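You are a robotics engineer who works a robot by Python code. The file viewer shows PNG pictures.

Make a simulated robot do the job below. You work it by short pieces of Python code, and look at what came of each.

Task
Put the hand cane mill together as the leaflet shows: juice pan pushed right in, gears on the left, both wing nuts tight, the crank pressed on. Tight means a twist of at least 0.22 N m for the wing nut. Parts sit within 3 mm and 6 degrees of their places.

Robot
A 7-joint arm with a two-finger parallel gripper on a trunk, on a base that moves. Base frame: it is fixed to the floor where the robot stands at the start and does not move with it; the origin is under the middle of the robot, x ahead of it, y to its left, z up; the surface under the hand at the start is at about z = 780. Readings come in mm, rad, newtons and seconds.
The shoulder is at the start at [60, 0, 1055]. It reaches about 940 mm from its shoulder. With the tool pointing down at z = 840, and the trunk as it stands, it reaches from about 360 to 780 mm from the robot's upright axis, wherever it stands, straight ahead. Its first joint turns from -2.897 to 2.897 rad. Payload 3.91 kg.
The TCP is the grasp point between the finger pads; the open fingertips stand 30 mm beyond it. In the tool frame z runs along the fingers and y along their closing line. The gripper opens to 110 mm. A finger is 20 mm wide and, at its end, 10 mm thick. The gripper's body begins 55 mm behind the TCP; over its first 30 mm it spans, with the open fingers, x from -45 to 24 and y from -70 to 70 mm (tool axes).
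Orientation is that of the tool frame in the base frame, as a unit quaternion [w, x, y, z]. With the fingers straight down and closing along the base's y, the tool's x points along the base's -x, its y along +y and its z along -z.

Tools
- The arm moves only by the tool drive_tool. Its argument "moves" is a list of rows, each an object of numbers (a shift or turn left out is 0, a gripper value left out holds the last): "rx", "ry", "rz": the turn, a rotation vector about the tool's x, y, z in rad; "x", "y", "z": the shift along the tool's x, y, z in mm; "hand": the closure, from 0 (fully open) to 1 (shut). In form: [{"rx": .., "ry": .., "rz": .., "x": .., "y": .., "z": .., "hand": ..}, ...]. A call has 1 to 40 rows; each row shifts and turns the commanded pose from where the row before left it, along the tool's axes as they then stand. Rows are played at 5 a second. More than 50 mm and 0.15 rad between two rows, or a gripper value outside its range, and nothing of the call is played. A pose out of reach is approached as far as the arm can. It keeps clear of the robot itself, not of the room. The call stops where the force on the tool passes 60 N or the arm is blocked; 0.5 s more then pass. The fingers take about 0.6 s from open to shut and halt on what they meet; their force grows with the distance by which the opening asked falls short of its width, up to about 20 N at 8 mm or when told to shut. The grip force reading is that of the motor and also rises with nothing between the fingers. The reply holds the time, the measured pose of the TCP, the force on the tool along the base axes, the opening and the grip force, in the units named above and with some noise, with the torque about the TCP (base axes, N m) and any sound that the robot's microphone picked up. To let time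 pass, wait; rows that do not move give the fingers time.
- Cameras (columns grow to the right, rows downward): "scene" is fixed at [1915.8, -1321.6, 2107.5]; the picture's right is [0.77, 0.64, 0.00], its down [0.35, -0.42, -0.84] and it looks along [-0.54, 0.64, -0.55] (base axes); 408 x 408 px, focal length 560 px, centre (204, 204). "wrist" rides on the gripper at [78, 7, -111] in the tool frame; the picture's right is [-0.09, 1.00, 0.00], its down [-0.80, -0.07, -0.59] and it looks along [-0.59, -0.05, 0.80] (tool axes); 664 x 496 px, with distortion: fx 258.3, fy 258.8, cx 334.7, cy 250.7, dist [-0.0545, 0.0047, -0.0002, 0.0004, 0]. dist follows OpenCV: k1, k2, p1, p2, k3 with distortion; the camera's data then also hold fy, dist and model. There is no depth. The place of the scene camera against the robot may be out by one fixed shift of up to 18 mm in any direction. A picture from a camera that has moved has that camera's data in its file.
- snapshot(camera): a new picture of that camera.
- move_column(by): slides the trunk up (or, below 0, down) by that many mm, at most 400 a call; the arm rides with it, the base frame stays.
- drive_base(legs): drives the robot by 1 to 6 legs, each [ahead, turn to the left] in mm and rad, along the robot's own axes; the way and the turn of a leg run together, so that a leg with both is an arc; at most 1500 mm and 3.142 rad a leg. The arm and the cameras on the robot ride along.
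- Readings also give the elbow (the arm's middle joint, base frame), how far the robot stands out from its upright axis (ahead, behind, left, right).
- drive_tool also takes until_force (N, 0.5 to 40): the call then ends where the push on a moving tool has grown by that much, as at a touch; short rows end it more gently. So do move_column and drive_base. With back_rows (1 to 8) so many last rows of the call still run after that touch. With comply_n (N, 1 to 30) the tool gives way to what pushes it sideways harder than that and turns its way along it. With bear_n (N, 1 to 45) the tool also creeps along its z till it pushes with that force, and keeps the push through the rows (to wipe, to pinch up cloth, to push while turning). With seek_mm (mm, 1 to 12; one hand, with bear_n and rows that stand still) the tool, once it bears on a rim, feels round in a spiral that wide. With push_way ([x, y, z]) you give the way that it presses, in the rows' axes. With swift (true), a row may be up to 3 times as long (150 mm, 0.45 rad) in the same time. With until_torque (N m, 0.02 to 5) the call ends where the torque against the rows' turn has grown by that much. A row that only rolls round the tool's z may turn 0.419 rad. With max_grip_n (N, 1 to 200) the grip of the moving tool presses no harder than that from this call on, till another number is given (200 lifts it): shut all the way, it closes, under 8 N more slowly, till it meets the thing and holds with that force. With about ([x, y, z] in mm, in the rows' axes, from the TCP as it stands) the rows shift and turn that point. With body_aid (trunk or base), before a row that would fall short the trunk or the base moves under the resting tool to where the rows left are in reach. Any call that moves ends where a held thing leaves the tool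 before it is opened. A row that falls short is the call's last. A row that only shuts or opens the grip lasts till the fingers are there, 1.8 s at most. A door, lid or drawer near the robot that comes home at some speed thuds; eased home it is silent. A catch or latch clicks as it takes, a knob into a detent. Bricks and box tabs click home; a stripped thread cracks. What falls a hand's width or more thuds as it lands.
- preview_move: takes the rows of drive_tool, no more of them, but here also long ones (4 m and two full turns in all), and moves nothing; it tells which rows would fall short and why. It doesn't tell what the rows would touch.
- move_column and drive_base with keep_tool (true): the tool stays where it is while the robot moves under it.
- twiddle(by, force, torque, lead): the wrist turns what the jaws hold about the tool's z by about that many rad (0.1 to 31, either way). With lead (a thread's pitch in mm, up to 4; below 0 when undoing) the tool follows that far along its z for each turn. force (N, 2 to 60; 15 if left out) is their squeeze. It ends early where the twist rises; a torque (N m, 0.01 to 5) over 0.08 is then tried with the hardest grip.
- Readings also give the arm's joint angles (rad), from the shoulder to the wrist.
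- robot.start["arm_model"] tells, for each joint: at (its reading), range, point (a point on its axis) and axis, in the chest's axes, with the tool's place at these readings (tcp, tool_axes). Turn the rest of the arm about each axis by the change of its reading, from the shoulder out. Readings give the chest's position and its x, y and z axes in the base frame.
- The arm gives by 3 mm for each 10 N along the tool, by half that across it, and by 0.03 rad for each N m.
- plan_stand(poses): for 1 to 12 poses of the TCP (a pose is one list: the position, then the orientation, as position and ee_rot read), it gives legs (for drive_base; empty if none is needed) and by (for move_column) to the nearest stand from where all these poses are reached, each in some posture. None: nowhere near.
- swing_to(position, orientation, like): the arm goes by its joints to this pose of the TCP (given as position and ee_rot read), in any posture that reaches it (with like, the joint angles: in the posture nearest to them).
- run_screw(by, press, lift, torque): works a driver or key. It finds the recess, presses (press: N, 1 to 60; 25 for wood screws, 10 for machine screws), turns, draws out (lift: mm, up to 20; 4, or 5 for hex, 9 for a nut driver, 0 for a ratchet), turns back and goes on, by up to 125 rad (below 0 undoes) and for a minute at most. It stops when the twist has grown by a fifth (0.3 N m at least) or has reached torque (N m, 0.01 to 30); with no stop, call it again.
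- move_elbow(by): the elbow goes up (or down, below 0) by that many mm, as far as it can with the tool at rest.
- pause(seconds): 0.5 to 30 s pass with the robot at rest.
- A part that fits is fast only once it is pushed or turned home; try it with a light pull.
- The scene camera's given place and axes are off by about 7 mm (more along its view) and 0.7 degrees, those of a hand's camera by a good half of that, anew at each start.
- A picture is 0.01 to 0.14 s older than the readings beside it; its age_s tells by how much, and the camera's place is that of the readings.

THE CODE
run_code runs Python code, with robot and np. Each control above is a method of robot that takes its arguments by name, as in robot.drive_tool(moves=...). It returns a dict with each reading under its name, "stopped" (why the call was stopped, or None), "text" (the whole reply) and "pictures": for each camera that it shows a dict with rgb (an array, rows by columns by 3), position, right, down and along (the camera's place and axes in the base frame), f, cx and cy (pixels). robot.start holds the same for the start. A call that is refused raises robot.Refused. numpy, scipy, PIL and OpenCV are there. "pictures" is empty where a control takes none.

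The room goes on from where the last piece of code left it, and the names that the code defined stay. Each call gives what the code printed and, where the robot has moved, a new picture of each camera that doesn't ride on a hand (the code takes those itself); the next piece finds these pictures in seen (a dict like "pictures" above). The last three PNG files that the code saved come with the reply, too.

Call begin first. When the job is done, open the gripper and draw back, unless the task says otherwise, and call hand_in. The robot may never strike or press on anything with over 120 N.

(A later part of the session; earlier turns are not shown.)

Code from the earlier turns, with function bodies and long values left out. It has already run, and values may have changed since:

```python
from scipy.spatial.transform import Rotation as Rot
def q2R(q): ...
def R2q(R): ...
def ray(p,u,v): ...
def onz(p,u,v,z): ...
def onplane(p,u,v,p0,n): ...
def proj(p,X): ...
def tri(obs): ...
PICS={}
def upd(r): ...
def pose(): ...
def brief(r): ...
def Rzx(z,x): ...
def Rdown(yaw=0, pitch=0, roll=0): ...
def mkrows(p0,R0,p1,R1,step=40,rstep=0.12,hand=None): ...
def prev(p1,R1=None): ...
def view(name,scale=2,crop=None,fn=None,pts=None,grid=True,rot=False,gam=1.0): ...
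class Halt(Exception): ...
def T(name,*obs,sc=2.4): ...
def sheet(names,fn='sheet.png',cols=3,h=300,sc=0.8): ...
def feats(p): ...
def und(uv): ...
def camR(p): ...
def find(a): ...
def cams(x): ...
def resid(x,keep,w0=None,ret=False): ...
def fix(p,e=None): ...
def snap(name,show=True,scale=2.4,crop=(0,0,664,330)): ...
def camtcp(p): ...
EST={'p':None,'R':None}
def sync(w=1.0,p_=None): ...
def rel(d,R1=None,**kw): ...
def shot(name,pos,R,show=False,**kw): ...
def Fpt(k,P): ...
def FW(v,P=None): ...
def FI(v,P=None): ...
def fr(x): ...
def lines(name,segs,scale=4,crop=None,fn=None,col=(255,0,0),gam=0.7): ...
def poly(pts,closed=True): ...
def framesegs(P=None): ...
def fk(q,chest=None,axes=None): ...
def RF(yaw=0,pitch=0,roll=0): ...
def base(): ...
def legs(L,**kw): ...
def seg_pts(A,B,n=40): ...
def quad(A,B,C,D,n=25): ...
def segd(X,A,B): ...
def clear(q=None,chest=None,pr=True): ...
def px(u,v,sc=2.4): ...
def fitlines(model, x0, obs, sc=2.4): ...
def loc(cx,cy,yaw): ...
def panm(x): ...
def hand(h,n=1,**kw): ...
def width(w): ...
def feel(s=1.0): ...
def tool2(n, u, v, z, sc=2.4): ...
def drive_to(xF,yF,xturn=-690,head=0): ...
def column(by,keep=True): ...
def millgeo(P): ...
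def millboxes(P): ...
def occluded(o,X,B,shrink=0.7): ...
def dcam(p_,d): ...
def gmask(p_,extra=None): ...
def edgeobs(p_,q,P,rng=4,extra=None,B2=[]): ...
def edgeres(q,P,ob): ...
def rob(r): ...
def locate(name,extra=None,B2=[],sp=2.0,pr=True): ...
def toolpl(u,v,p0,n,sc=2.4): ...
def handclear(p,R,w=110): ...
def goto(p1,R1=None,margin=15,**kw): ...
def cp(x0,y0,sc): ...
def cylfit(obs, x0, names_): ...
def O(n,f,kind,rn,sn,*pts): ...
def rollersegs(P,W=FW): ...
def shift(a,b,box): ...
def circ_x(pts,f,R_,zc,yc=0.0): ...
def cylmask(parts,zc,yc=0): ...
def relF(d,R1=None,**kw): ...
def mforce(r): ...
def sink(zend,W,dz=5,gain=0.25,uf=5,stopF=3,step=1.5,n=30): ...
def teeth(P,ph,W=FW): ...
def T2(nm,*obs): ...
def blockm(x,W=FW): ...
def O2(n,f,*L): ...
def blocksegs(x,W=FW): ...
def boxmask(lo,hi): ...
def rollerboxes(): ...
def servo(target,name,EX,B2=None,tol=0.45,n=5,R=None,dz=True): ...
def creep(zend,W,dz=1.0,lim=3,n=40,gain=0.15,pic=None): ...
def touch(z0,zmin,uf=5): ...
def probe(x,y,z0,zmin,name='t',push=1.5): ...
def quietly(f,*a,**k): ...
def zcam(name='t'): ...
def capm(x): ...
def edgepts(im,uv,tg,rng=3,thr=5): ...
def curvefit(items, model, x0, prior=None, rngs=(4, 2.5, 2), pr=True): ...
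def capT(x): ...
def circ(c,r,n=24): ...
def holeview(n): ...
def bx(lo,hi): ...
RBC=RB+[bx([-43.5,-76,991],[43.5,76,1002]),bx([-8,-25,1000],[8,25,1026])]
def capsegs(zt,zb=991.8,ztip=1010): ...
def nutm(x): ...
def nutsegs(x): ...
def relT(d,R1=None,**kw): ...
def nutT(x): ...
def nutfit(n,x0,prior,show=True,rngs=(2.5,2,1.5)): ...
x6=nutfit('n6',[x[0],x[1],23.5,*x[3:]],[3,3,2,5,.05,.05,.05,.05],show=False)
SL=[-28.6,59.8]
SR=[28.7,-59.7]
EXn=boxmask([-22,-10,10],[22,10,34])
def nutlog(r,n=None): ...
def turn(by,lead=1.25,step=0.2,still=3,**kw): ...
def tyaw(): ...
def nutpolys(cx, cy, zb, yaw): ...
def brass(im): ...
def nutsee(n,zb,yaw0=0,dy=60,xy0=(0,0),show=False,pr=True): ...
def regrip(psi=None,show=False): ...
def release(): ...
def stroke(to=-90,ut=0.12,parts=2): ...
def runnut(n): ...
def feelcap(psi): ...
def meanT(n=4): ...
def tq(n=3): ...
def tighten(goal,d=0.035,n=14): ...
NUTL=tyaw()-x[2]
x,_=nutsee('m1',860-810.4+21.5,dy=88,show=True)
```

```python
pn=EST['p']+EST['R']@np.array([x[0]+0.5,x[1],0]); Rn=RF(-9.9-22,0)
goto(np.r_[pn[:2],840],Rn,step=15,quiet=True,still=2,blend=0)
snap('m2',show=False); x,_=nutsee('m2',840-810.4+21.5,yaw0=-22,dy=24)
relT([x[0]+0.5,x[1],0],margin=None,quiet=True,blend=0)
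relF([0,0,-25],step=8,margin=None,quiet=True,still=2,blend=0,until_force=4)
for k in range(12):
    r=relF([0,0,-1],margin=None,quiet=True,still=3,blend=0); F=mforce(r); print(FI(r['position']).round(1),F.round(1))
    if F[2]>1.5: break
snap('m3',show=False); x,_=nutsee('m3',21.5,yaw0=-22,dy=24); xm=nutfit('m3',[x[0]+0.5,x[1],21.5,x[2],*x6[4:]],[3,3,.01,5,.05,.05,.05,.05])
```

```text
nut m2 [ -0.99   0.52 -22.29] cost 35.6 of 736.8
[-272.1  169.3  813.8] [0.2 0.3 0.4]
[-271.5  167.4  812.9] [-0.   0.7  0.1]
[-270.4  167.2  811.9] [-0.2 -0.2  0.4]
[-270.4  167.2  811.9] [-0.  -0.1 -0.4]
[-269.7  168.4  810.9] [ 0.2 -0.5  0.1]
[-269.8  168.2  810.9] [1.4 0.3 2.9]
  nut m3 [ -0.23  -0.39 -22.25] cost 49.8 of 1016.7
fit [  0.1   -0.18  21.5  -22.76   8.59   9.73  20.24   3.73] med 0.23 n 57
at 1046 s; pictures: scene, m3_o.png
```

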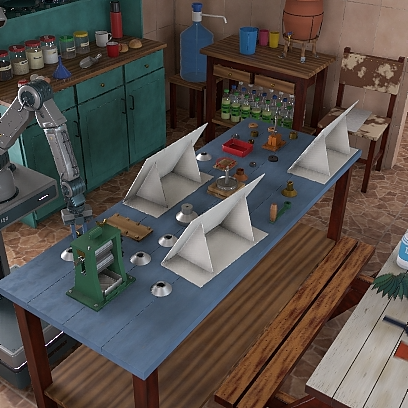

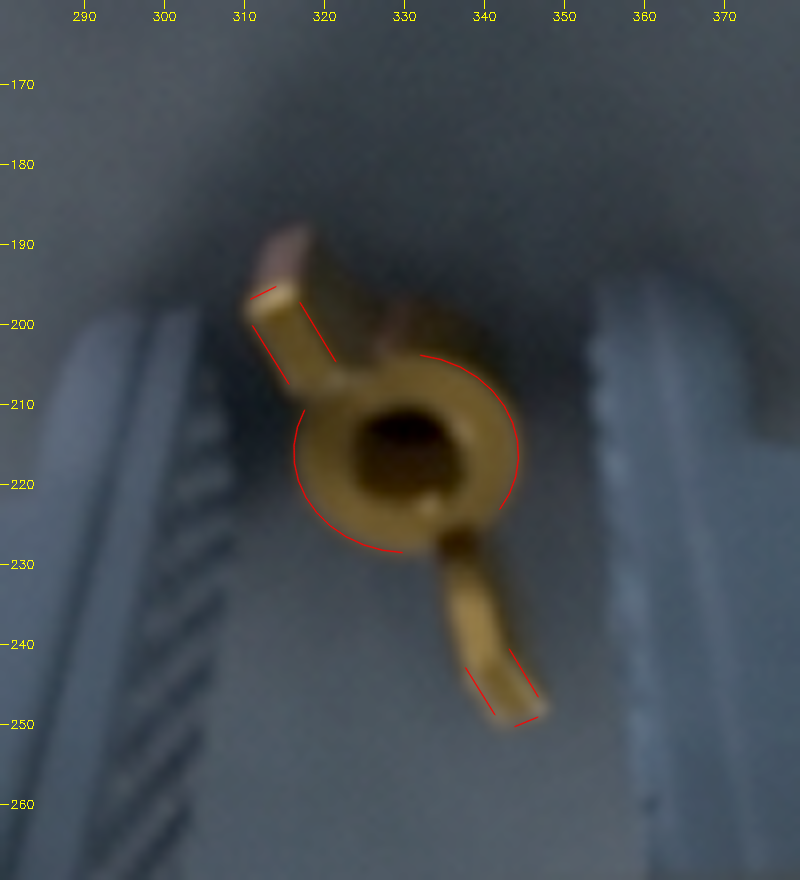

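```python
r=relT([0.2,0.1,-3.0],margin=None,quiet=True,blend=0,still=3); print(FI(r['position']).round(1),mforce(r).round(1))
r=hand(1.0,2,max_grip_n=6); r=hand(1.0,2,max_grip_n=200)
snap('m4',show=False)
r=relF([0,0,15],step=5,margin=None,blend=0,still=2)
snap('m5',show=False); print(shift('m4','m5',(310,185,350,250)))
xmh=nutfit('m5',[0,0,23.3,-22,*x6[4:]],[3,3,.01,5,.05,.05,.05,.05])
```

```text
[-272.3  167.3  810.8] [-0.2 -0.3 -0.2]
t 1048.6 pos [435.8, -238.1, 810.6] q [0.002, 0.232, 0.973, 0.0] F [-0.1, 0.3, -0.3] T [0.0, -0.02, 0.01] w 15.3 gf 6.4 stop None
   > mean force: [-0.18, -0.27, 0.03]
   > joints allow a turn about the tool's z of: [3.316, -4.887]
t 1049.3 pos [435.8, -237.6, 812.9] q [0.002, 0.232, 0.973, 0.0] F [-0.2, 0.1, -0.9] T [0.02, -0.03, -0.04] w 15.0 gf 19.8 stop None
   > mean force: [0.15, 0.1, -0.23]
   > joints allow a turn about the tool's z of: [3.316, -4.887]
t 1050.4 pos [437.0, -238.0, 827.0] q [0.002, 0.232, 0.973, 0.0] F [0.4, -0.3, -0.6] T [0.0, 0.0, 0.01] w 15.0 gf 19.7 stop None
   > mean force: [0.17, -0.31, -0.08]
   > joints allow a turn about the tool's z of: [3.316, -4.887]
(-0.19, 0.28, 0.814)
fit [ -0.72  -0.51  23.3  -22.29   8.55   9.73  20.23   3.72] med 0.32 n 51
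at 1050 s; pictures: scene, m5_o.png
```

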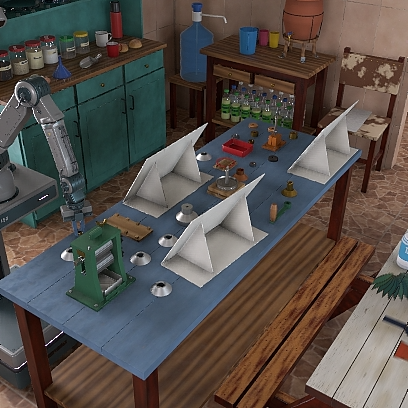

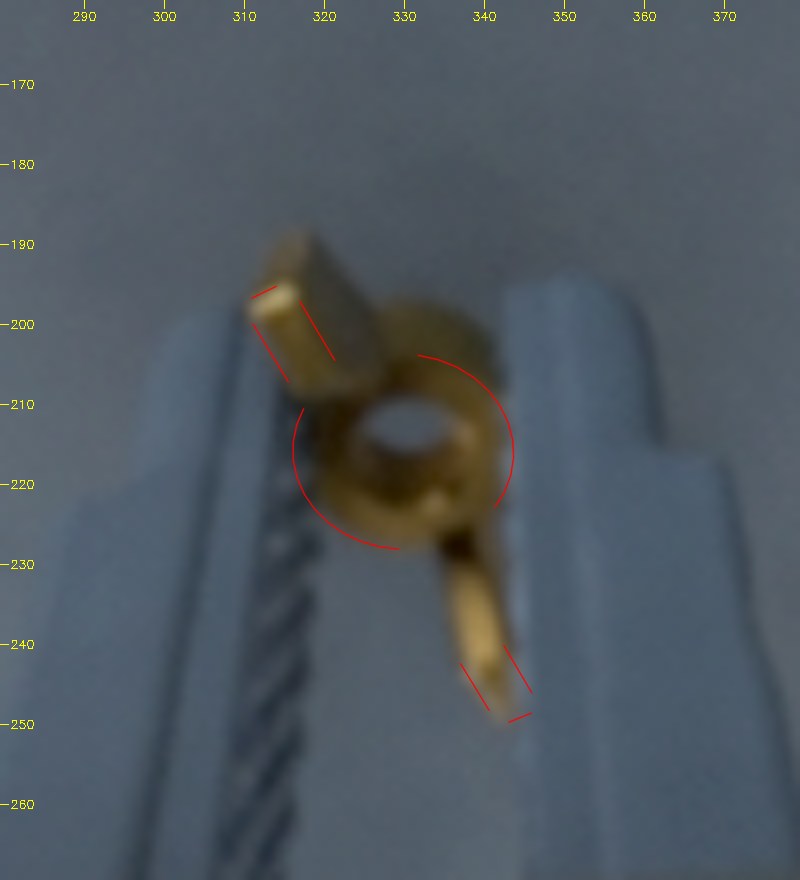

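```python
goto(FW([-265,160,1090]),RF(0,0),step=25,quiet=True)
legs([[100,0]])
goto(FW([28.7,-90,1085]),RF(0,0),step=20,quiet=True); clear()
turn(-np.radians(145),lead=0,step=0.25); sync()
goto(FW([28.7,-90,1052]),RF(145,0),step=8,still=3); clear()
snap('m6',show=False); t,R_=locate('m6',EXn,RBC); print(Rot.from_matrix(RF(145,0)@R_.T).as_rotvec(degrees=True))
view('m6',scale=2.4,crop=(0,0,664,330),gam=0.8)
uv=proj(PICS['m6L'],FW(SR+[1008])); lines('m6L',circ(SR+[1010],4)+circ(SR+[1001],4),scale=16,crop=(uv[0]-25,uv[1]-22,uv[0]+25,uv[1]+22),gam=0.8,fn='a.png')
```

```text
t 1054.6 pos [543.1, -236.5, 1091.4] q [-0.001, -0.044, 0.999, -0.001] F [-0.4, -0.4, -0.2] T [-0.02, 0.01, -0.01] w 15.0 gf 19.9 stop None
base [117.3, -346.9, 0.091] chest [120.4, -347.7, 1050.7] F [-595.987   86.361] head 0.15313950822585376
clear {'mill': ('body', 139)} elbow F [-291.   51. 1341.] q [ 0.1   0.61 -0.35  1.25  0.2   1.32 -0.44]
t 1062.8 pos [758.3, -467.1, 1051.5] q [0.0, 0.967, -0.256, -0.001] F [0.5, 0.3, -0.8] T [0.0, 0.01, -0.03] w 15.0 gf 20.2 stop None
   > mean force: [-0.17, 0.22, -0.56]
   > joints allow a turn about the tool's z of: [6.283, -0.698]
clear {'mill': ('body', 106)} elbow F [-301.   -6. 1339.] q [ 0.41  0.62  0.17  1.3  -0.1   1.23 -2.76]
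m6 n 107 med|r| 0.1 d [ 0.02  0.96 -0.41] [-0.01  0.02  0.06] sd [0.67 0.77 1.51] TCP(mill) [  30.48  -87.51 1051.91] read [  28.94  -88.67 1051.5 ]
[-0.107 -0.134 -0.31 ]
at 1063 s; pictures: scene, m6.png, a.png
```

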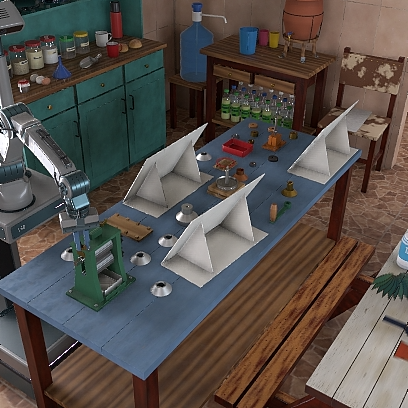

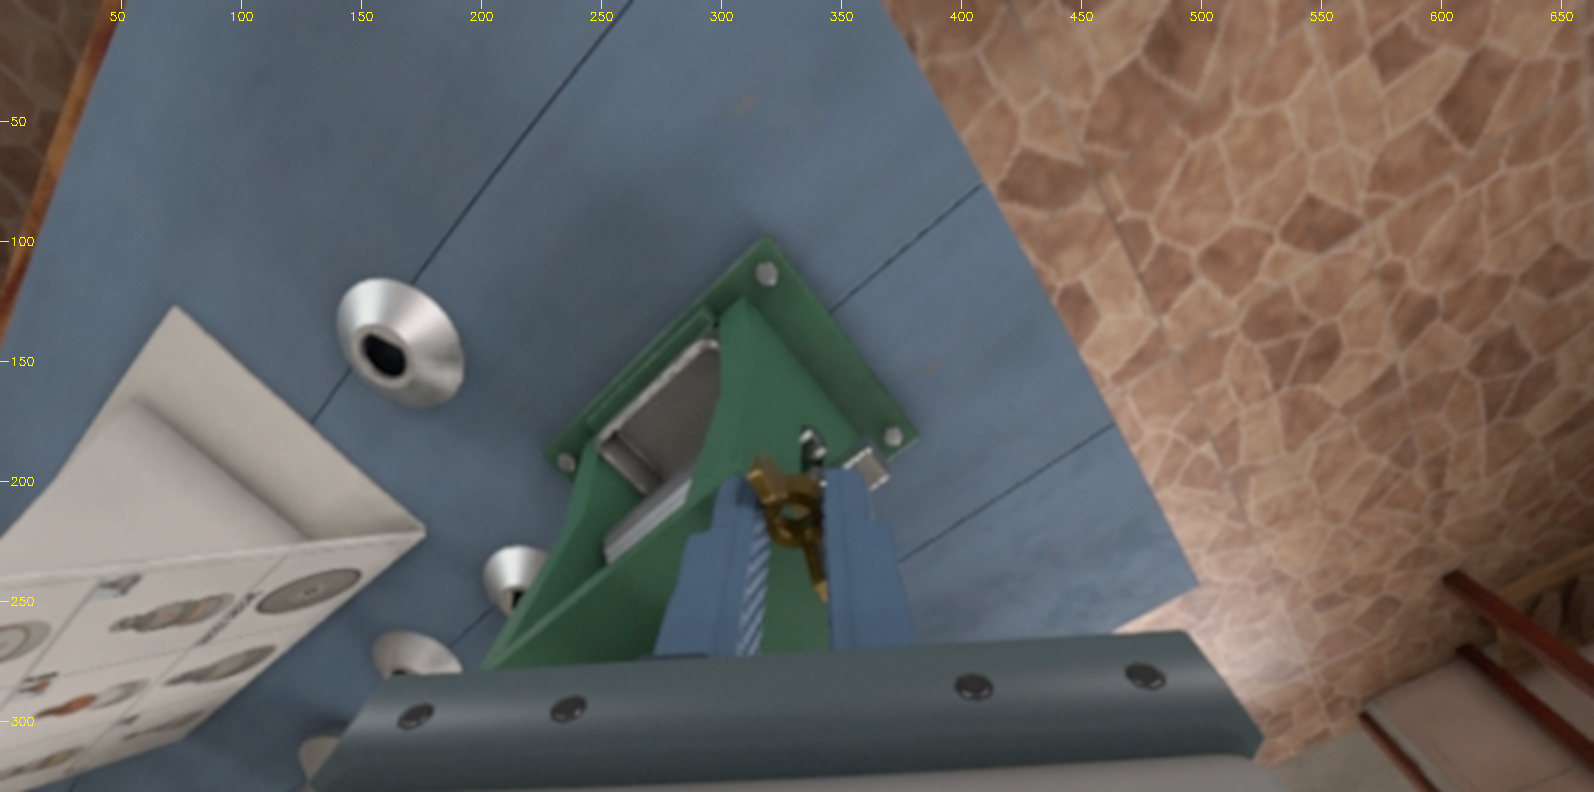

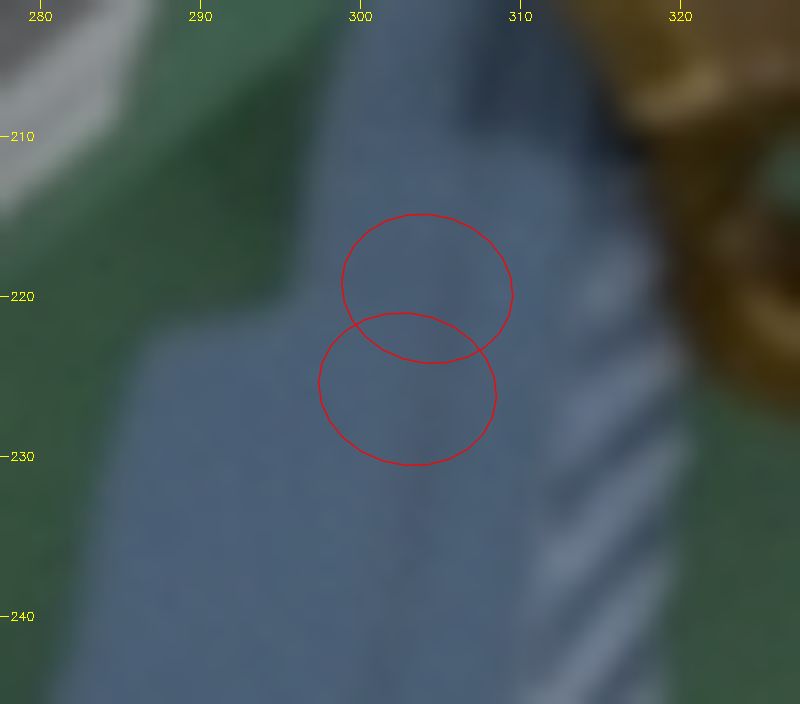

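```python
goto(FW([10,-86,1052]),RF(145,0),step=8,still=3,quiet=True,margin=None)
snap('m7',show=False); t,R_=locate('m7',EXn,RBC)
uv=proj(PICS['m7L'],FW(SR+[1008])); lines('m7L',circ(SR+[1010],4)+circ(SR+[1001],4),scale=16,crop=(uv[0]-25,uv[1]-22,uv[0]+25,uv[1]+22),gam=0.8,fn='a.png')
off=FI(FW([0,0,0])+RF(145,0)@np.array([-0.45,-0.4,0]))[:2]; tgt=np.r_[np.array(SR)-off,1052]; print(tgt)
relF(np.r_[(tgt-FI(t))[:2],0],step=10,still=2,quiet=True,margin=None,blend=0)
e=servo(tgt,'m8',EXn,RBC,tol=0.5,dz=False,n=3)
snap('m8',show=False); t,R_=locate('m8',EXn,RBC)
lines('m8L',circ(SR+[1010],4)+circ(SR+[1001],4),scale=10,crop=(285,165,375,260),gam=0.7,fn='b.png')
```

```text
m7 n 98 med|r| 0.15 d [-0.49  0.36 -0.64] [-0.04  0.    0.07] sd [0.59 0.8  1.56] TCP(mill) [  12.03  -84.37 1051.48] read [  11.86  -85.46 1051.4 ]
[  28.839  -60.286 1052.   ]
servo err [ 0.41 -0.17 -0.11] rot [-0.02 -0.03 -0.08]
m8 n 127 med|r| 0.11 d [-1.13  1.31  0.47] [ 0.09 -0.02  0.03] sd [0.58 0.59 1.39] TCP(mill) [  28.44  -60.16 1052.06] read [  29.14  -61.38 1051.7 ]
at 1065 s; pictures: scene, a.png, b.png
```

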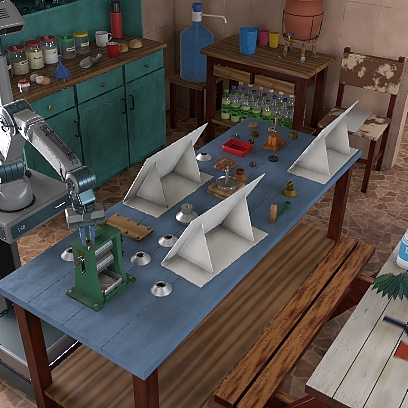

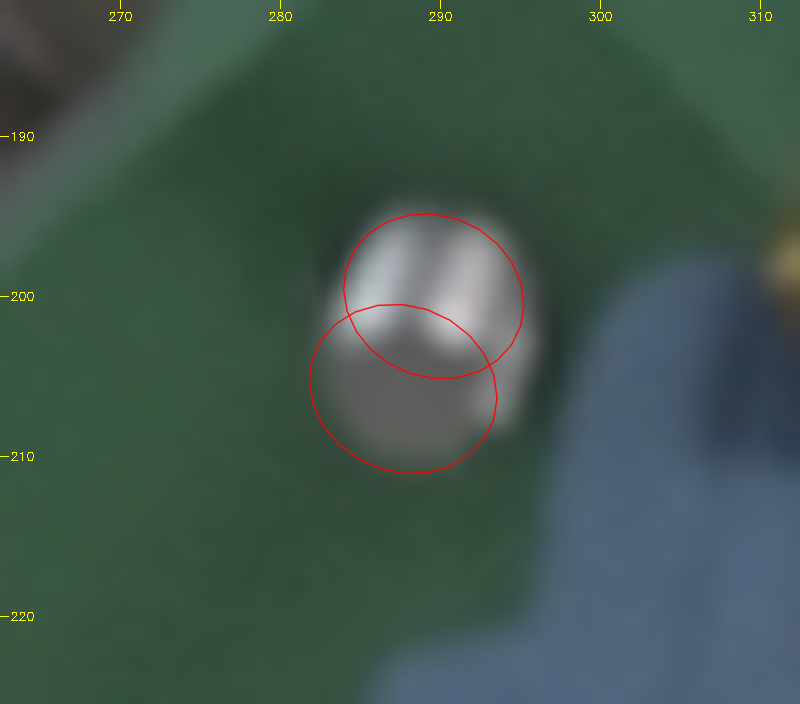

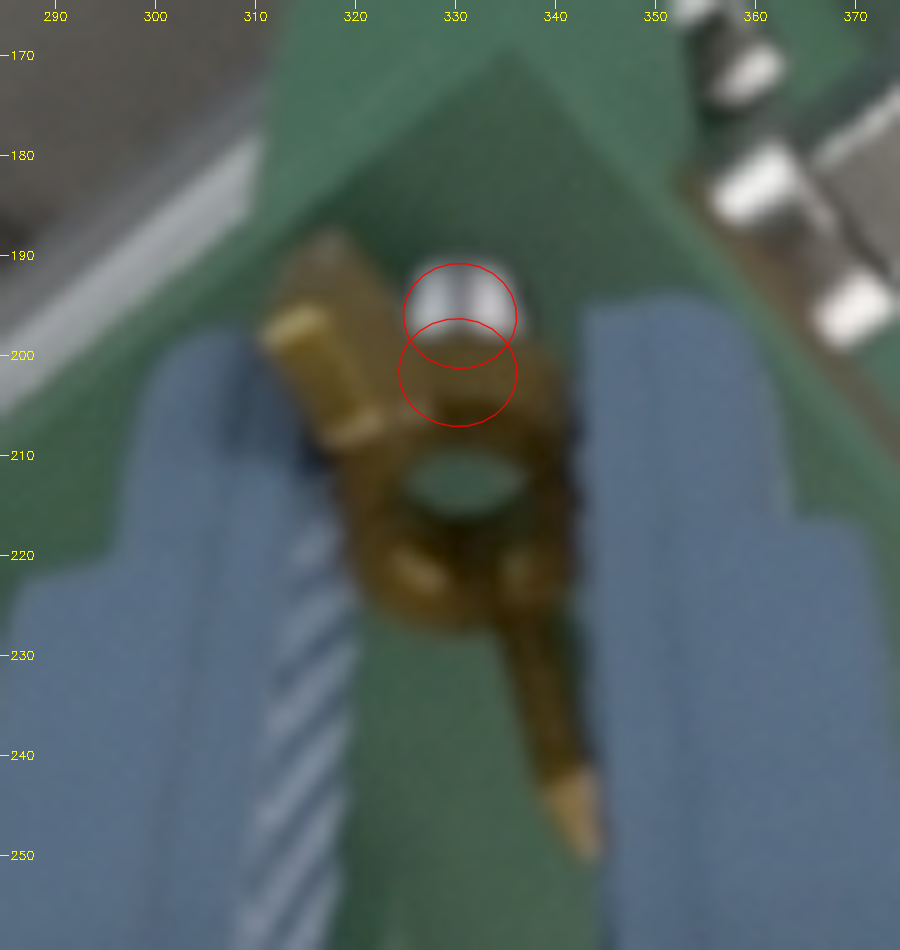

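```python
relT([0.1,0.3,7],step=3,margin=None,quiet=True,blend=0,still=2)
for k in range(13):
    r=relF([0,0,-0.8],margin=None,quiet=True,still=3,blend=0); F=nutlog(r,'m9')
    if F[2]>1.5: break
print(shift('m8','m9',(310,190,326,210)))
lines('m9L',circ(SR+[1010],4),scale=10,crop=(285,165,375,260),gam=0.7,fn='b.png')
```

```text
[  28.3  -61.4 1043.2] F[ 0.5 -0.  -0.1] T[-0.03, -0.02, 0.03] w15.0 cam[  28.1  -61.  1043.6]
[  28.4  -61.4 1043.1] F[0.  0.3 0.1] T[0.0, 0.0, 0.0] w15.0 cam[  28.3  -60.9 1043.5]
[  26.9  -60.5 1042.1] F[-0.   0.1 -0.2] T[0.0, 0.01, 0.01] w15.0 cam[  27.9  -60.  1042. ]
[  27.   -60.6 1042.2] F[-0.4  0.3 -0.2] T[-0.01, -0.04, 0.05] w15.0 cam[  27.9  -60.1 1042. ]
[  28.8  -61.  1041.7] F[ 0.1  0.3 -0.5] T[0.04, 0.0, 0.0] w15.0 cam[  28.   -59.9 1040.8]
[  28.6  -61.2 1041.4] F[ 1.   0.5 -0.1] T[0.0, -0.02, 0.0] w15.0 cam[  27.8  -60.  1040.8]
[  28.   -60.3 1039.6] F[ 0.5  0.2 -0.3] T[-0.01, 0.0, -0.01] w15.0 cam[  28.2  -60.  1039.5]
[  28.   -60.3 1039.7] F[ 0.4  0.5 -0.4] T[0.0, 0.0, -0.02] w15.0 cam[  28.2  -59.9 1039.5]
[  29.3  -61.  1038. ] F[1.5 0.6 0.2] T[0.01, -0.02, 0.01] w15.0 cam[  28.3  -59.8 1038. ]
[  29.3  -61.  1038. ] F[2.4 1.1 2.5] T[0.07, 0.0, -0.07] w15.0 cam[  28.4  -59.9 1038.2]
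(-0.14, -0.28, 0.854)
at 1076 s; pictures: scene, b.png
```

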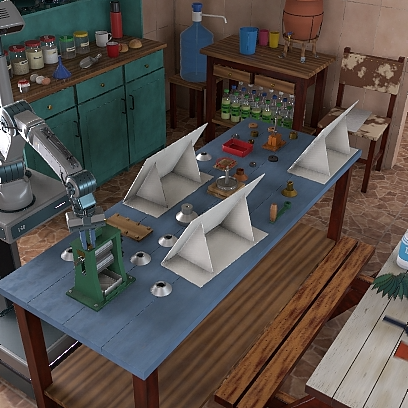

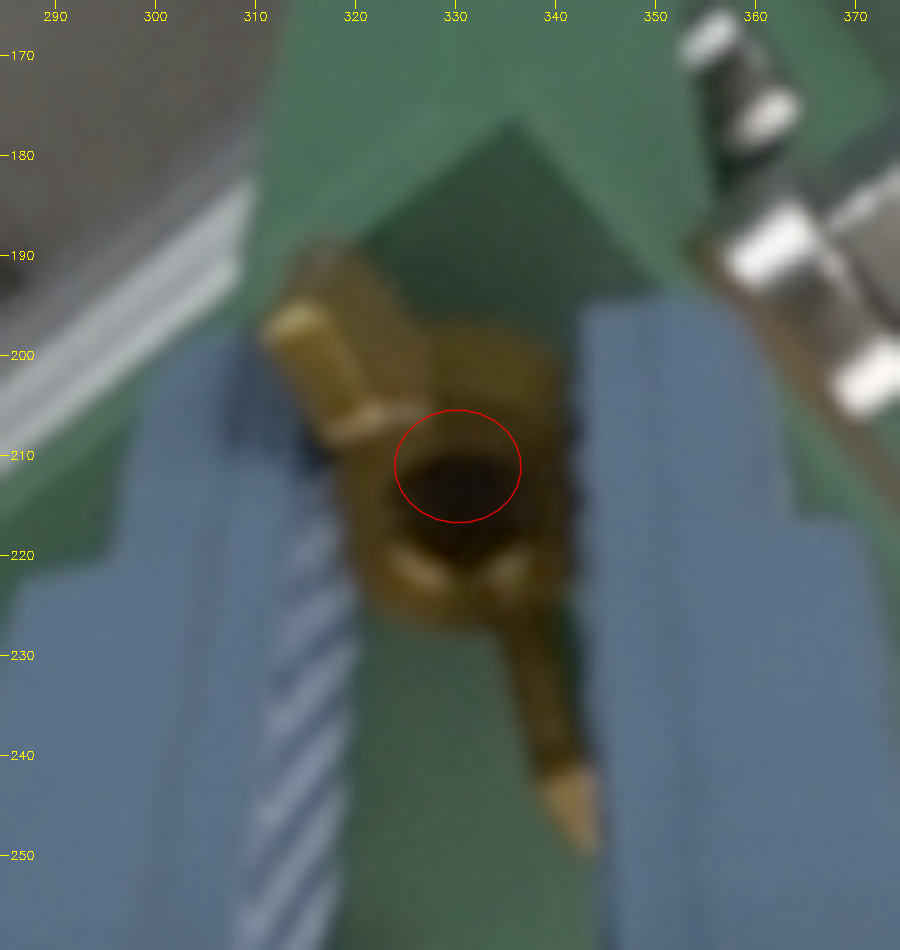

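```python
r=relF([0.35,0.15,0],margin=None,quiet=True,still=3,blend=0); nutlog(r)
for k in range(6):
    r=turn(np.radians(290/6),until_torque=0.15); print(round(tyaw()),end=' '); nutlog(r)
    if r['stopped']: break
snap('m10',show=False); nutsee('m10',23,yaw0=-22,dy=24,show=True)
kk=0
for k in range(4):
    r=relF([0,0,0.7],margin=None,quiet=True,still=3,blend=0); F=nutlog(r); kk+=1
    if F[2]<-3: break
r=relF([0,0,F[2]/3.3],margin=None,quiet=True,still=3,blend=0); F=nutlog(r,'m10')
```

```text
[  29.3  -61.  1038. ] F[-1.7  1.9  2.3] T[0.05, 0.04, 0.0] w15.0
97 [  29.3  -60.8 1037.8] F[1.4 0.9 2.9] T[0.02, -0.02, 0.05] w15.0
48 [  29.4  -60.8 1037.7] F[0.4 1.  2.4] T[0.01, 0.0, 0.05] w15.0
0 [  29.6  -60.9 1037.5] F[-1.8  2.2  2.6] T[-0.01, 0.05, 0.06] w15.0
-48 [  29.8  -60.2 1037.8] F[-0.3  0.9  0.8] T[0.0, 0.0, 0.01] w15.0
-97 [  29.7  -60.2 1037.6] F[-0.2 -0.7 -0.2] T[-0.01, 0.06, -0.03] w15.0
-145 [  29.6  -60.1 1037.5] F[-0.5 -0.4  0.4] T[-0.05, 0.03, -0.01] w15.0
  nut m10 [ -0.79  -0.25 -22.09] cost 189.2 of 930.1
[  29.6  -60.1 1037.5] F[-0.3 -0.1  0.4] T[-0.04, 0.01, -0.04] w15.0
[  29.7  -60.1 1037.5] F[-0.6  0.1 -2.1] T[0.04, 0.03, 0.03] w15.0
[  29.7  -60.1 1037.5] F[-1.4  0.2 -5.4] T[-0.02, 0.03, -0.01] w15.0
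[  29.7  -60.1 1037.5] F[-1.2  0.1 -1.7] T[-0.02, 0.02, 0.0] w15.0 cam[  28.7  -59.7 1037.2]
at 1090 s; pictures: scene, m10_o.png
```

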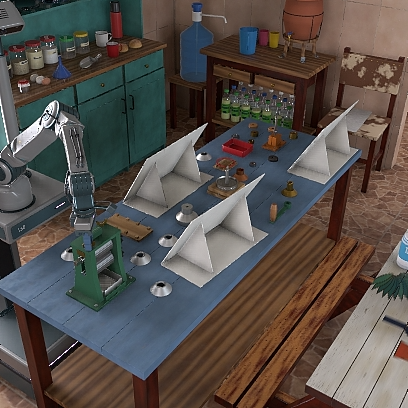

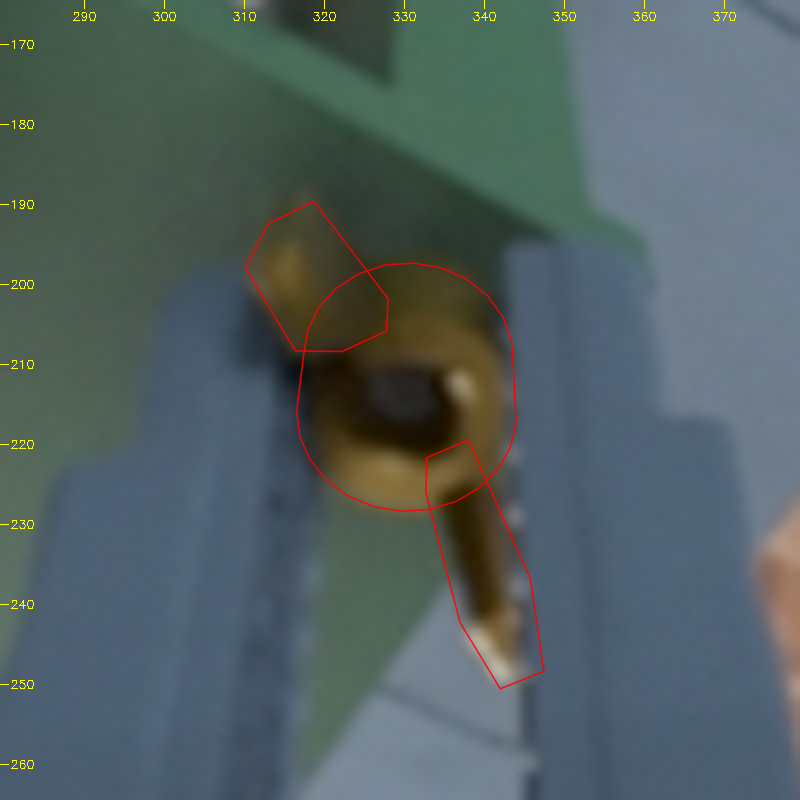

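```python
NS=dict(c=SR,z0=1037.4,yaw=-123,turned=0.0,lead=1.25)
def regrip2(show=False):
    c=NS['c']; z=max(NS['z0']-1.25*NS['turned']/360,1033.4); psi=(NS['yaw']-22+20)%180-20
    relF([0,0,25],step=12,margin=None,quiet=True,blend=0)
    turn(np.radians(tyaw()-psi),lead=0,step=0.4,still=2); sync()
    goto(FW([c[0],c[1]-0.5,z+25]),RF(psi,0),margin=None,quiet=True,still=1,blend=0)
    snap('r1',show=False); x,cst=nutsee('r1',48,yaw0=-22,dy=40,pr=False)
    if abs(x[2]+22)>15 or np.abs(x[:2]).max()>3.5 or cst>330: nutsee('r1',48,yaw0=-22,show=True); raise Halt('nut not as expected')
    psi-=x[2]+22
    r=goto(FW([c[0],c[1]-0.5,z+1.5]),RF(psi,0),step=5,margin=None,quiet=True,still=2,blend=0,until_force=4)
    snap('r2',show=False); t,_=locate('r2',EXn,RBC,pr=False); zc=(FI(t)[2]+FI(r['position'])[2])/2
    x,cst=nutsee('r2',23+zc-z,yaw0=-22,dy=8,show=show,pr=False)
    e1=np.r_[c,0][:2]-FI(t)[:2]; e2=FI(FW([0,0,0])+EST['R']@np.array([x[0]+0.7,x[1]+0.3,0]))[:2]
    print('  cam',FI(t).round(1),'read',FI(r['position']).round(1),'psi',round(psi,1),'z',round(z,1),'e',e1.round(1),e2.round(1))
    relF(np.r_[np.clip((e1+e2)/2,-2,2),np.clip(z-zc,-3,1)],margin=None,quiet=True,blend=0)
    r=upd(robot.drive_tool(moves=[dict(hand=1.0)]+[dict(x=0.)]*3)); print('  gripped',end=' '); nutlog(r)
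    NS['yaw']=psi-x[2]
def release2(first=False):
    r=upd(robot.drive_tool(moves=[dict(hand=width(28))]+[dict(x=0.)]*2)); snap('r4',show=False)
    x,_=nutsee('r4',23,yaw0=-22,dy=32,pr=False); y=tyaw()-x[2]; d=(NS['yaw']-y)%360; d=d-360 if d>330 else d; NS['turned']+=d; NS['yaw']=y
    print('  released: nut',x.round(1),'turned',round(d,1),'total',round(NS['turned']))
def runnut2(n,step=0.2):
    for k in range(n):
        print('stroke',k); release2(); regrip2()
        by=np.radians(tyaw()+145)
        for j in range(3):
            r=turn(by/3,until_torque=0.15,step=step); print('  turn',round(tyaw()),end=' '); nutlog(r)
            if r['stopped'] or r['wrist_torque'][2]>0.13: return r
    return r
r=runnut2(3); clear(); snap('r3',show=False); nutsee('r3',23,yaw0=-22,dy=24,show=True)
```

```text
stroke 0
  released: nut [ -0.9  -0.2 -23.5] turned -1.2 total -1
  cam [  28.5  -60.2 1037.2] read [  27.8  -61.1 1039.5] psi 35.9 z 1037.4 e [0.2 0.5] [-0.6  0.2]
  gripped [  30.8  -60.5 1037.4] F[-0.7  0.7  0.3] T[-0.01, 0.02, -0.03] w14.9
  turn -25 [  28.7  -61.1 1037.3] F[ 2.3 -3.5  0.1] T[-0.09, -0.12, 0.06] w14.9
  turn -85 [  29.7  -61.9 1037.2] F[-0.8 -3.3  0.1] T[-0.11, -0.02, 0.06] w14.9
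  turn -145 [  28.1  -62.4 1037.6] F[-4.4 -2.5 -0.2] T[-0.08, 0.15, 0.06] w14.9
stroke 1
  released: nut [ -0.3   0.1 -23.8] turned 179.0 total 178
  cam [  28.5  -58.6 1036.6] read [  28.9  -59.4 1039.7] psi 35.9 z 1036.8 e [ 0.2 -1.1] [-0.4 -1.3]
  gripped [  28.3  -61.8 1037.3] F[0.1 0.  0.2] T[0.01, 0.01, -0.03] w15.0
  turn -25 [  28.3  -61.6 1037.1] F[-2.2  1.6  0. ] T[0.02, 0.01, 0.02] w15.0
  turn -85 [  28.3  -61.5 1037. ] F[2.1 1.2 0.1] T[0.02, 0.01, -0.03] w15.0
  turn -145 [  28.6  -61.6 1036.8] F[-0.2  2.8  0.1] T[0.08, 0.0, 0.03] w15.0
stroke 2
  released: nut [  1.2  -1.3 -23.3] turned 178.6 total 356
  cam [  27.   -60.6 1036.1] read [  27.8  -61.3 1037.8] psi 36.4 z 1036.2 e [1.7 0.9] [0.8 0.3]
  gripped [  29.5  -61.8 1036.7] F[-0.5  0.1  0.3] T[0.0, 0.02, 0.01] w15.0
  turn -25 [  29.6  -61.7 1036.5] F[-2.   1.4 -0.1] T[-0.01, 0.05, 0.0] w15.0
  turn -84 [  29.7  -61.6 1036.3] F[-0.8  0.1  0.2] T[0.0, -0.02, 0.0] w15.0
  turn -145 [  29.7  -61.2 1036.1] F[-1.5 -0.8 -0.1] T[0.01, -0.01, -0.04] w15.0
clear {'mill': ('body', 92)} elbow F [-253.  140. 1304.] q [-0.29  0.79 -0.96  1.37  0.65  1.31  1.85]
  nut r3 [ -0.46  -0.26 -21.84] cost 212.3 of 897.8
at 1132 s; pictures: scene, r3_o.png
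```

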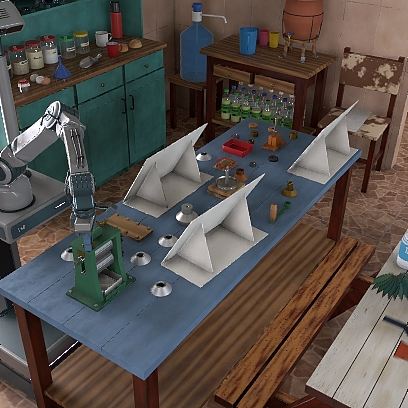

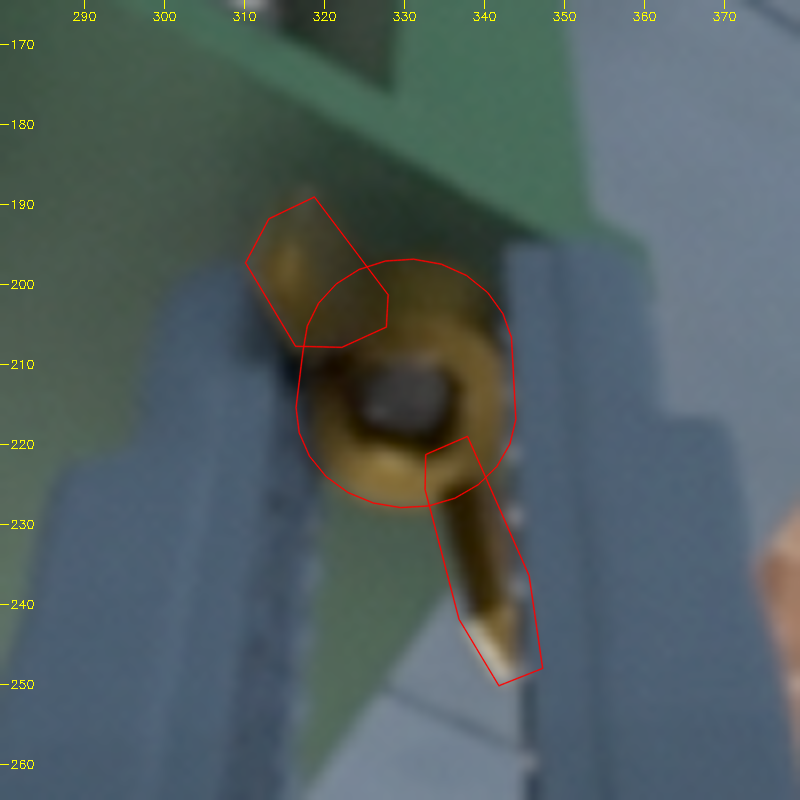

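```python
_turn0=turn
def regrip3():
    relF([0,0,25],step=12,margin=None,quiet=True,blend=0)
    turn(np.radians(tyaw()-30),lead=0,step=0.4,still=1)
    r=upd(robot.move_elbow(by=60.)); sync(); clear()
    relF([0,0,-25],step=5,margin=None,quiet=True,blend=0) if False else None
release2(); 
relF([0,0,25],step=12,margin=None,quiet=True,blend=0)
turn(np.radians(tyaw()-30),lead=0,step=0.4,still=1)
r=upd(robot.move_elbow(by=60.)); sync(); clear()
regrip2()
by=np.radians(tyaw()+145)
for j in range(3):
    r=turn(by/3,until_torque=0.15,step=0.15); print('  turn',round(tyaw()),end=' '); nutlog(r)
    if r['stopped'] or r['wrist_torque'][2]>0.13: break
else:
    r=runnut2(3,step=0.12)
clear(); snap('r3',show=False); nutsee('r3',23,yaw0=-22,dy=24,show=True)
```

```text
released: nut [ -0.7   0.2 -23.7] turned 179.3 total 536
clear {'mill': ('body', 116)} elbow F [-292.   64. 1343.] q [ 0.04  0.6  -0.34  1.33  0.2   1.24 -0.92]
  cam [  28.5  -58.7 1035.3] read [  29.   -59.8 1037.2] psi 35.6 z 1035.5 e [ 0.2 -1. ] [-0.3 -1.4]
  gripped [  28.8  -59.8 1037.5] F[-0.4 -0.2 -0.1] T[-0.01, -0.01, -0.01] w14.9
  turn -24 [  28.6  -59.5 1037.3] F[2.1 0.4 0.5] T[0.06, -0.05, 0.0] w14.9
  turn -85 [  28.7  -59.2 1037.1] F[2.3 1.2 0. ] T[0.03, 0.0, 0.05] w14.9
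  turn -145 [  28.3  -60.6 1035.9] F[2.6 1.4 0.1] T[0.01, -0.04, 0.04] w14.9
stroke 0
  released: nut [  0.6   0.7 -23.9] turned 177.8 total 713
  cam [  29.2  -59.3 1034.4] read [  30.2  -60.1 1036.5] psi 36.2 z 1034.9 e [-0.5 -0.4] [-1.1 -0.1]
  gripped [  28.6  -61.6 1034.6] F[ 0.6 -0.9  0.2] T[-0.02, -0.05, -0.01] w15.0
  turn -24 [  28.7  -61.6 1034.4] F[-0.   0.2 -0.1] T[0.03, 0.01, -0.02] w15.0
  turn -85 [  28.7  -61.4 1034.2] F[ 2.6 -1.7 -0.5] T[0.0, -0.05, 0.0] w15.0
  turn -145 [  28.9  -61.5 1034.1] F[ 2.7 -2.1 -2.6] T[0.0, 0.02, 0.05] w15.0
stroke 1
  released: nut [ -0.8  -0.1 -23.7] turned 179.2 total 893
  cam [  29.1  -58.5 1033.7] read [  29.5  -59.7 1033.9] psi 35.7 z 1034.3 e [-0.4 -1.2] [-1.4 -1.6]
  gripped [  27.9  -61.4 1036.4] F[-0.4  0.6  0.2] T[0.03, -0.03, 0.01] w15.0
  turn -24 [  28.   -61.  1036.2] F[-0.7  0.7  0. ] T[0.03, 0.02, -0.01] w15.0
  turn -85 [  28.7  -59.9 1036.2] F[0.1 3.  0.5] T[0.05, 0.03, 0.06] w15.0
  turn -145 [  29.   -60.3 1036.2] F[ 0.1  2.7 -0.2] T[0.04, 0.01, 0.0] w15.0
stroke 2
  released: nut [  0.7  -0.4 -23.7] turned 178.7 total 1071
  cam [  27.1  -59.8 1032.5] read [  27.2  -61.  1035.6] psi 36.5 z 1033.7 e [1.6 0.1] [1.2 0.1]
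  gripped [  28.   -61.8 1033.9] F[ 0.7 -1.2  0.4] T[-0.03, 0.0, -0.02] w15.2
  turn -24 [  28.   -61.9 1033.7] F[-0.3  0.1  0. ] T[0.0, 0.02, 0.04] w15.2
t 1196.0 pos [755.4, -439.0, 1033.2] q [-0.002, 0.378, 0.926, -0.002] F [-1.4, -0.9, -0.1] T [-0.01, 0.0, -0.04] w 15.2 gf 20.0 stop stopped in row 5: the torque grew by the amount asked; the commanded pose is now the measured one
   > joints allow a turn about the tool's z of: [2.967, -4.189]
   > stopped in row 5: the torque grew by the amount asked; the commanded pose is now the measured one
  turn -49 [  28.5  -60.4 1033.2] F[-1.5 -0.8 -0.1] T[-0.01, 0.0, -0.04] w15.2
clear {'mill': ('body', 88)} elbow F [-269.  104. 1322.] q [-0.15  0.69 -0.67  1.36  0.43  1.24  0.32]
  nut r3 [ -1.7   -1.19 -19.07] cost 990.9 of 1417.9
at 1196 s; pictures: scene, r3_o.png
```

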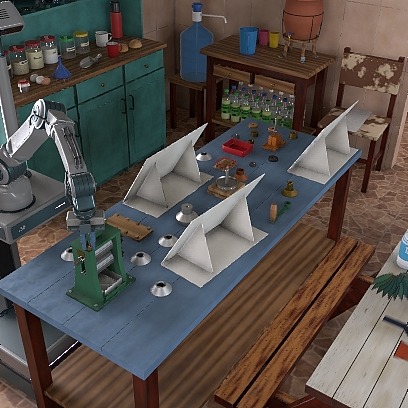

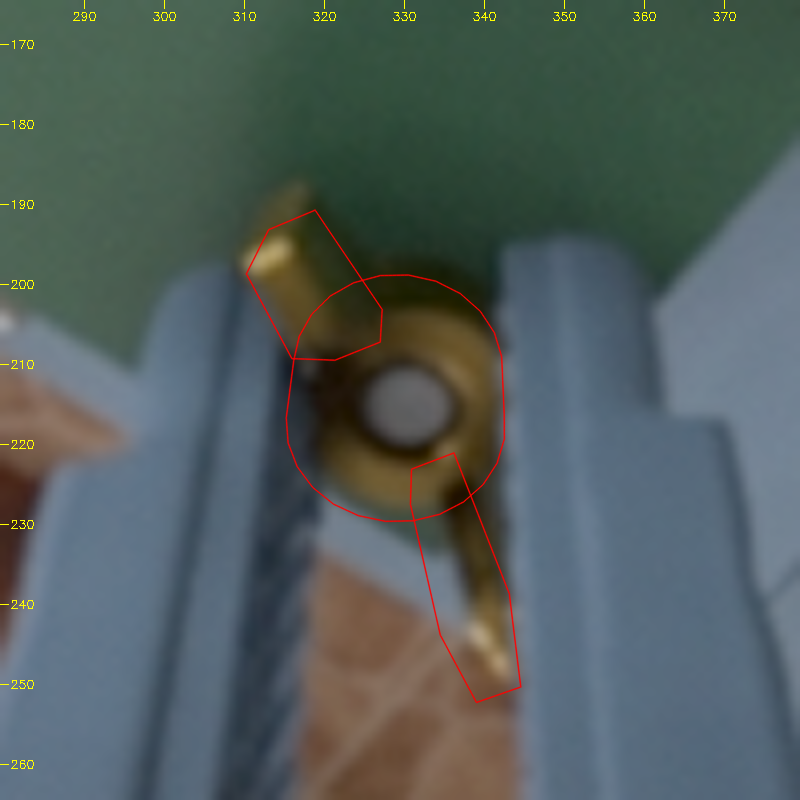

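```python
def tighten(goal,d=0.1,n=14):
    for k in range(n):
        r=turn(d,step=0.04,still=2); T_=np.mean([r['wrist_torque'][2],tq(2)]); snap('r3',show=False)
        print(round(tyaw(),1),'T',round(T_,3),'F',mforce(r).round(1),'w',r['grip_width'],'gf',r['gripper_force'],[l for l in r['text'].split('\n') if 'sound' in l or 'heard' in l])
        if abs(T_)>=goal or r['stopped']: break
    return T_
tighten(0.32,n=19); view('r3',scale=8,crop=(280,160,380,270),gam=0.7); clear()
```

```text
-54.8 T 0.098 F [-2.2  1.6  0.3] w 15.2 gf 19.9 []
-60.6 T 0.073 F [1.1 1.1 0. ] w 15.3 gf 20.1 []
-66.1 T 0.105 F [-0.4  1.   0.1] w 15.5 gf 20.4 []
-71.9 T 0.128 F [-0.3 -0.1  0.4] w 15.5 gf 19.7 []
-77.5 T 0.148 F [-2.4  1.2  0. ] w 15.6 gf 19.7 []
-83.4 T 0.13 F [2.  0.7 0.3] w 15.6 gf 20.1 []
-89.0 T 0.15 F [2.8 1.6 0.5] w 15.9 gf 19.8 []
-94.9 T 0.16 F [2.3 0.4 0.2] w 15.9 gf 20.4 []
-100.6 T 0.212 F [-0.1  0.7  0.4] w 15.9 gf 19.9 []
-106.3 T 0.17 F [-0.9 -0.1  0.1] w 16.0 gf 19.8 []
-112.0 T 0.225 F [-1.  -0.3 -0. ] w 16.0 gf 19.9 []
-117.6 T 0.245 F [-1.3  0.  -0.1] w 15.6 gf 19.7 []
-123.3 T 0.248 F [-1.3  0.6 -0. ] w 15.6 gf 20.0 []
-128.9 T 0.282 F [-1.3 -0.6  0.2] w 15.6 gf 20.0 []
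-134.7 T 0.31 F [-1.1 -0.6  0.3] w 15.7 gf 20.0 []
-140.5 T 0.322 F [-3.1 -0.9 -0.3] w 16.0 gf 20.2 []
clear {'mill': ('body', 89)} elbow F [-249.  143. 1297.] q [-0.3   0.81 -0.99  1.36  0.68  1.33  1.75]
at 1224 s; pictures: scene, r3.png
```

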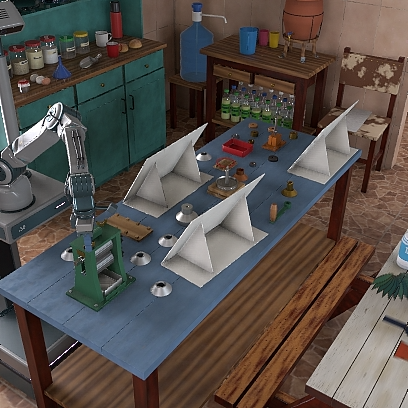

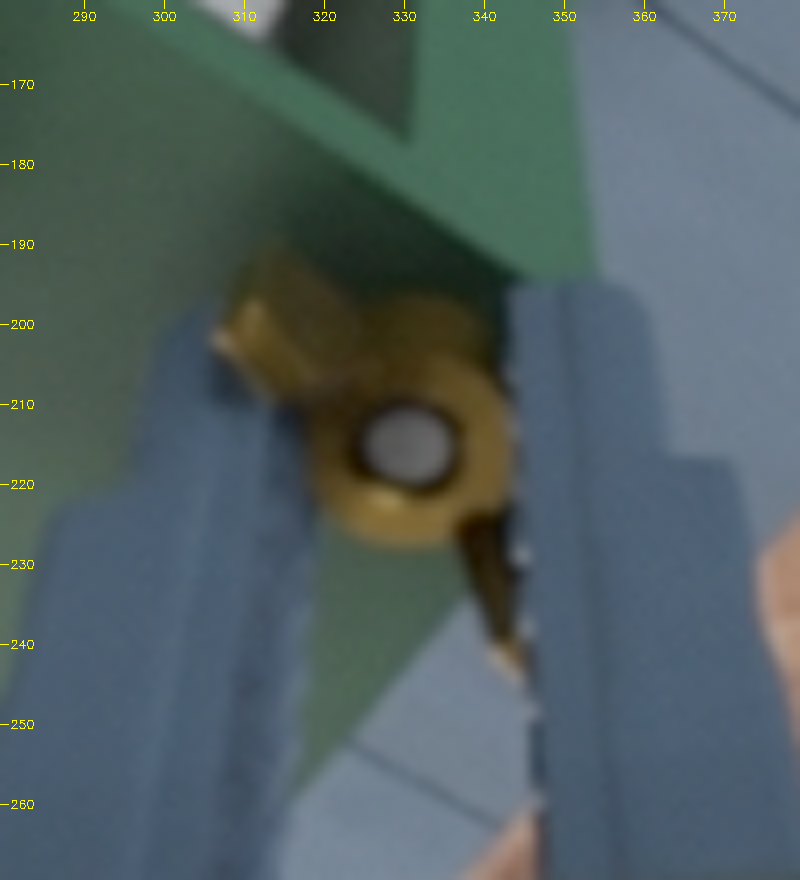

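```python
tighten(0.34,d=0.06,n=1)
turn(-0.03,lead=0,still=2)
r=hand(width(30),2); snap('r4',show=False); x,_=nutsee('r4',23,yaw0=-28,dy=24); NUTR=tyaw()-x[2]; print('right nut yaw',NUTR)
relF([0,0,40],step=12,margin=None,quiet=True,blend=0)
psi=NUTL+180-24
turn(np.radians(tyaw()-psi),lead=0,step=0.4,still=2); r=upd(robot.move_elbow(by=60.)); sync(); clear()
goto(FW(SL+[1075]),RF(psi,0),step=20,quiet=True)
goto(FW(SL+[1059]),RF(psi,0),step=10,quiet=True,still=2,margin=None)
snap('r1',show=False); t,_=locate('r1',EXn,RBC); x,_=nutsee('r1',48.5,yaw0=-22,dy=40,show=True); print('left nut yaw',tyaw()-x[2]-180)
```

```text
-143.6 T 0.34 F [-1.6  0.4 -0. ] w 16.0 gf 20.1 []
t 1227.4 pos [755.0, -440.5, 1033.4] q [-0.002, 0.932, 0.363, -0.002] F [-0.4, -0.4, -0.5] T [-0.02, 0.01, -0.01] w 29.7 gf 0.0 stop None
   > mean force: [-0.14, 0.07, -0.47]
   > joints allow a turn about the tool's z of: [1.396, -5.76]
  nut r4 [  0.39  -0.25 -31.14] cost 210.3 of 1147.2
right nut yaw -111.34239088275949
clear {'mill': ('body', 127)} elbow F [-293.   60. 1343.] q [ 0.06  0.6  -0.33  1.29  0.19  1.28 -1.08]
r1 n 137 med|r| 0.13 d [-0.94 -0.33  0.78] [ 0.03  0.1  -0.01] sd [0.42 0.48 1.22] TCP(mill) [ -28.49   60.28 1058.83] read [ -28.58   60.26 1058.9 ]
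  nut r1 [ -0.39  -0.87 -23.09] cost 97.4 of 832.4
left nut yaw -117.0276592691954
at 1234 s; pictures: scene, r1_o.png
```

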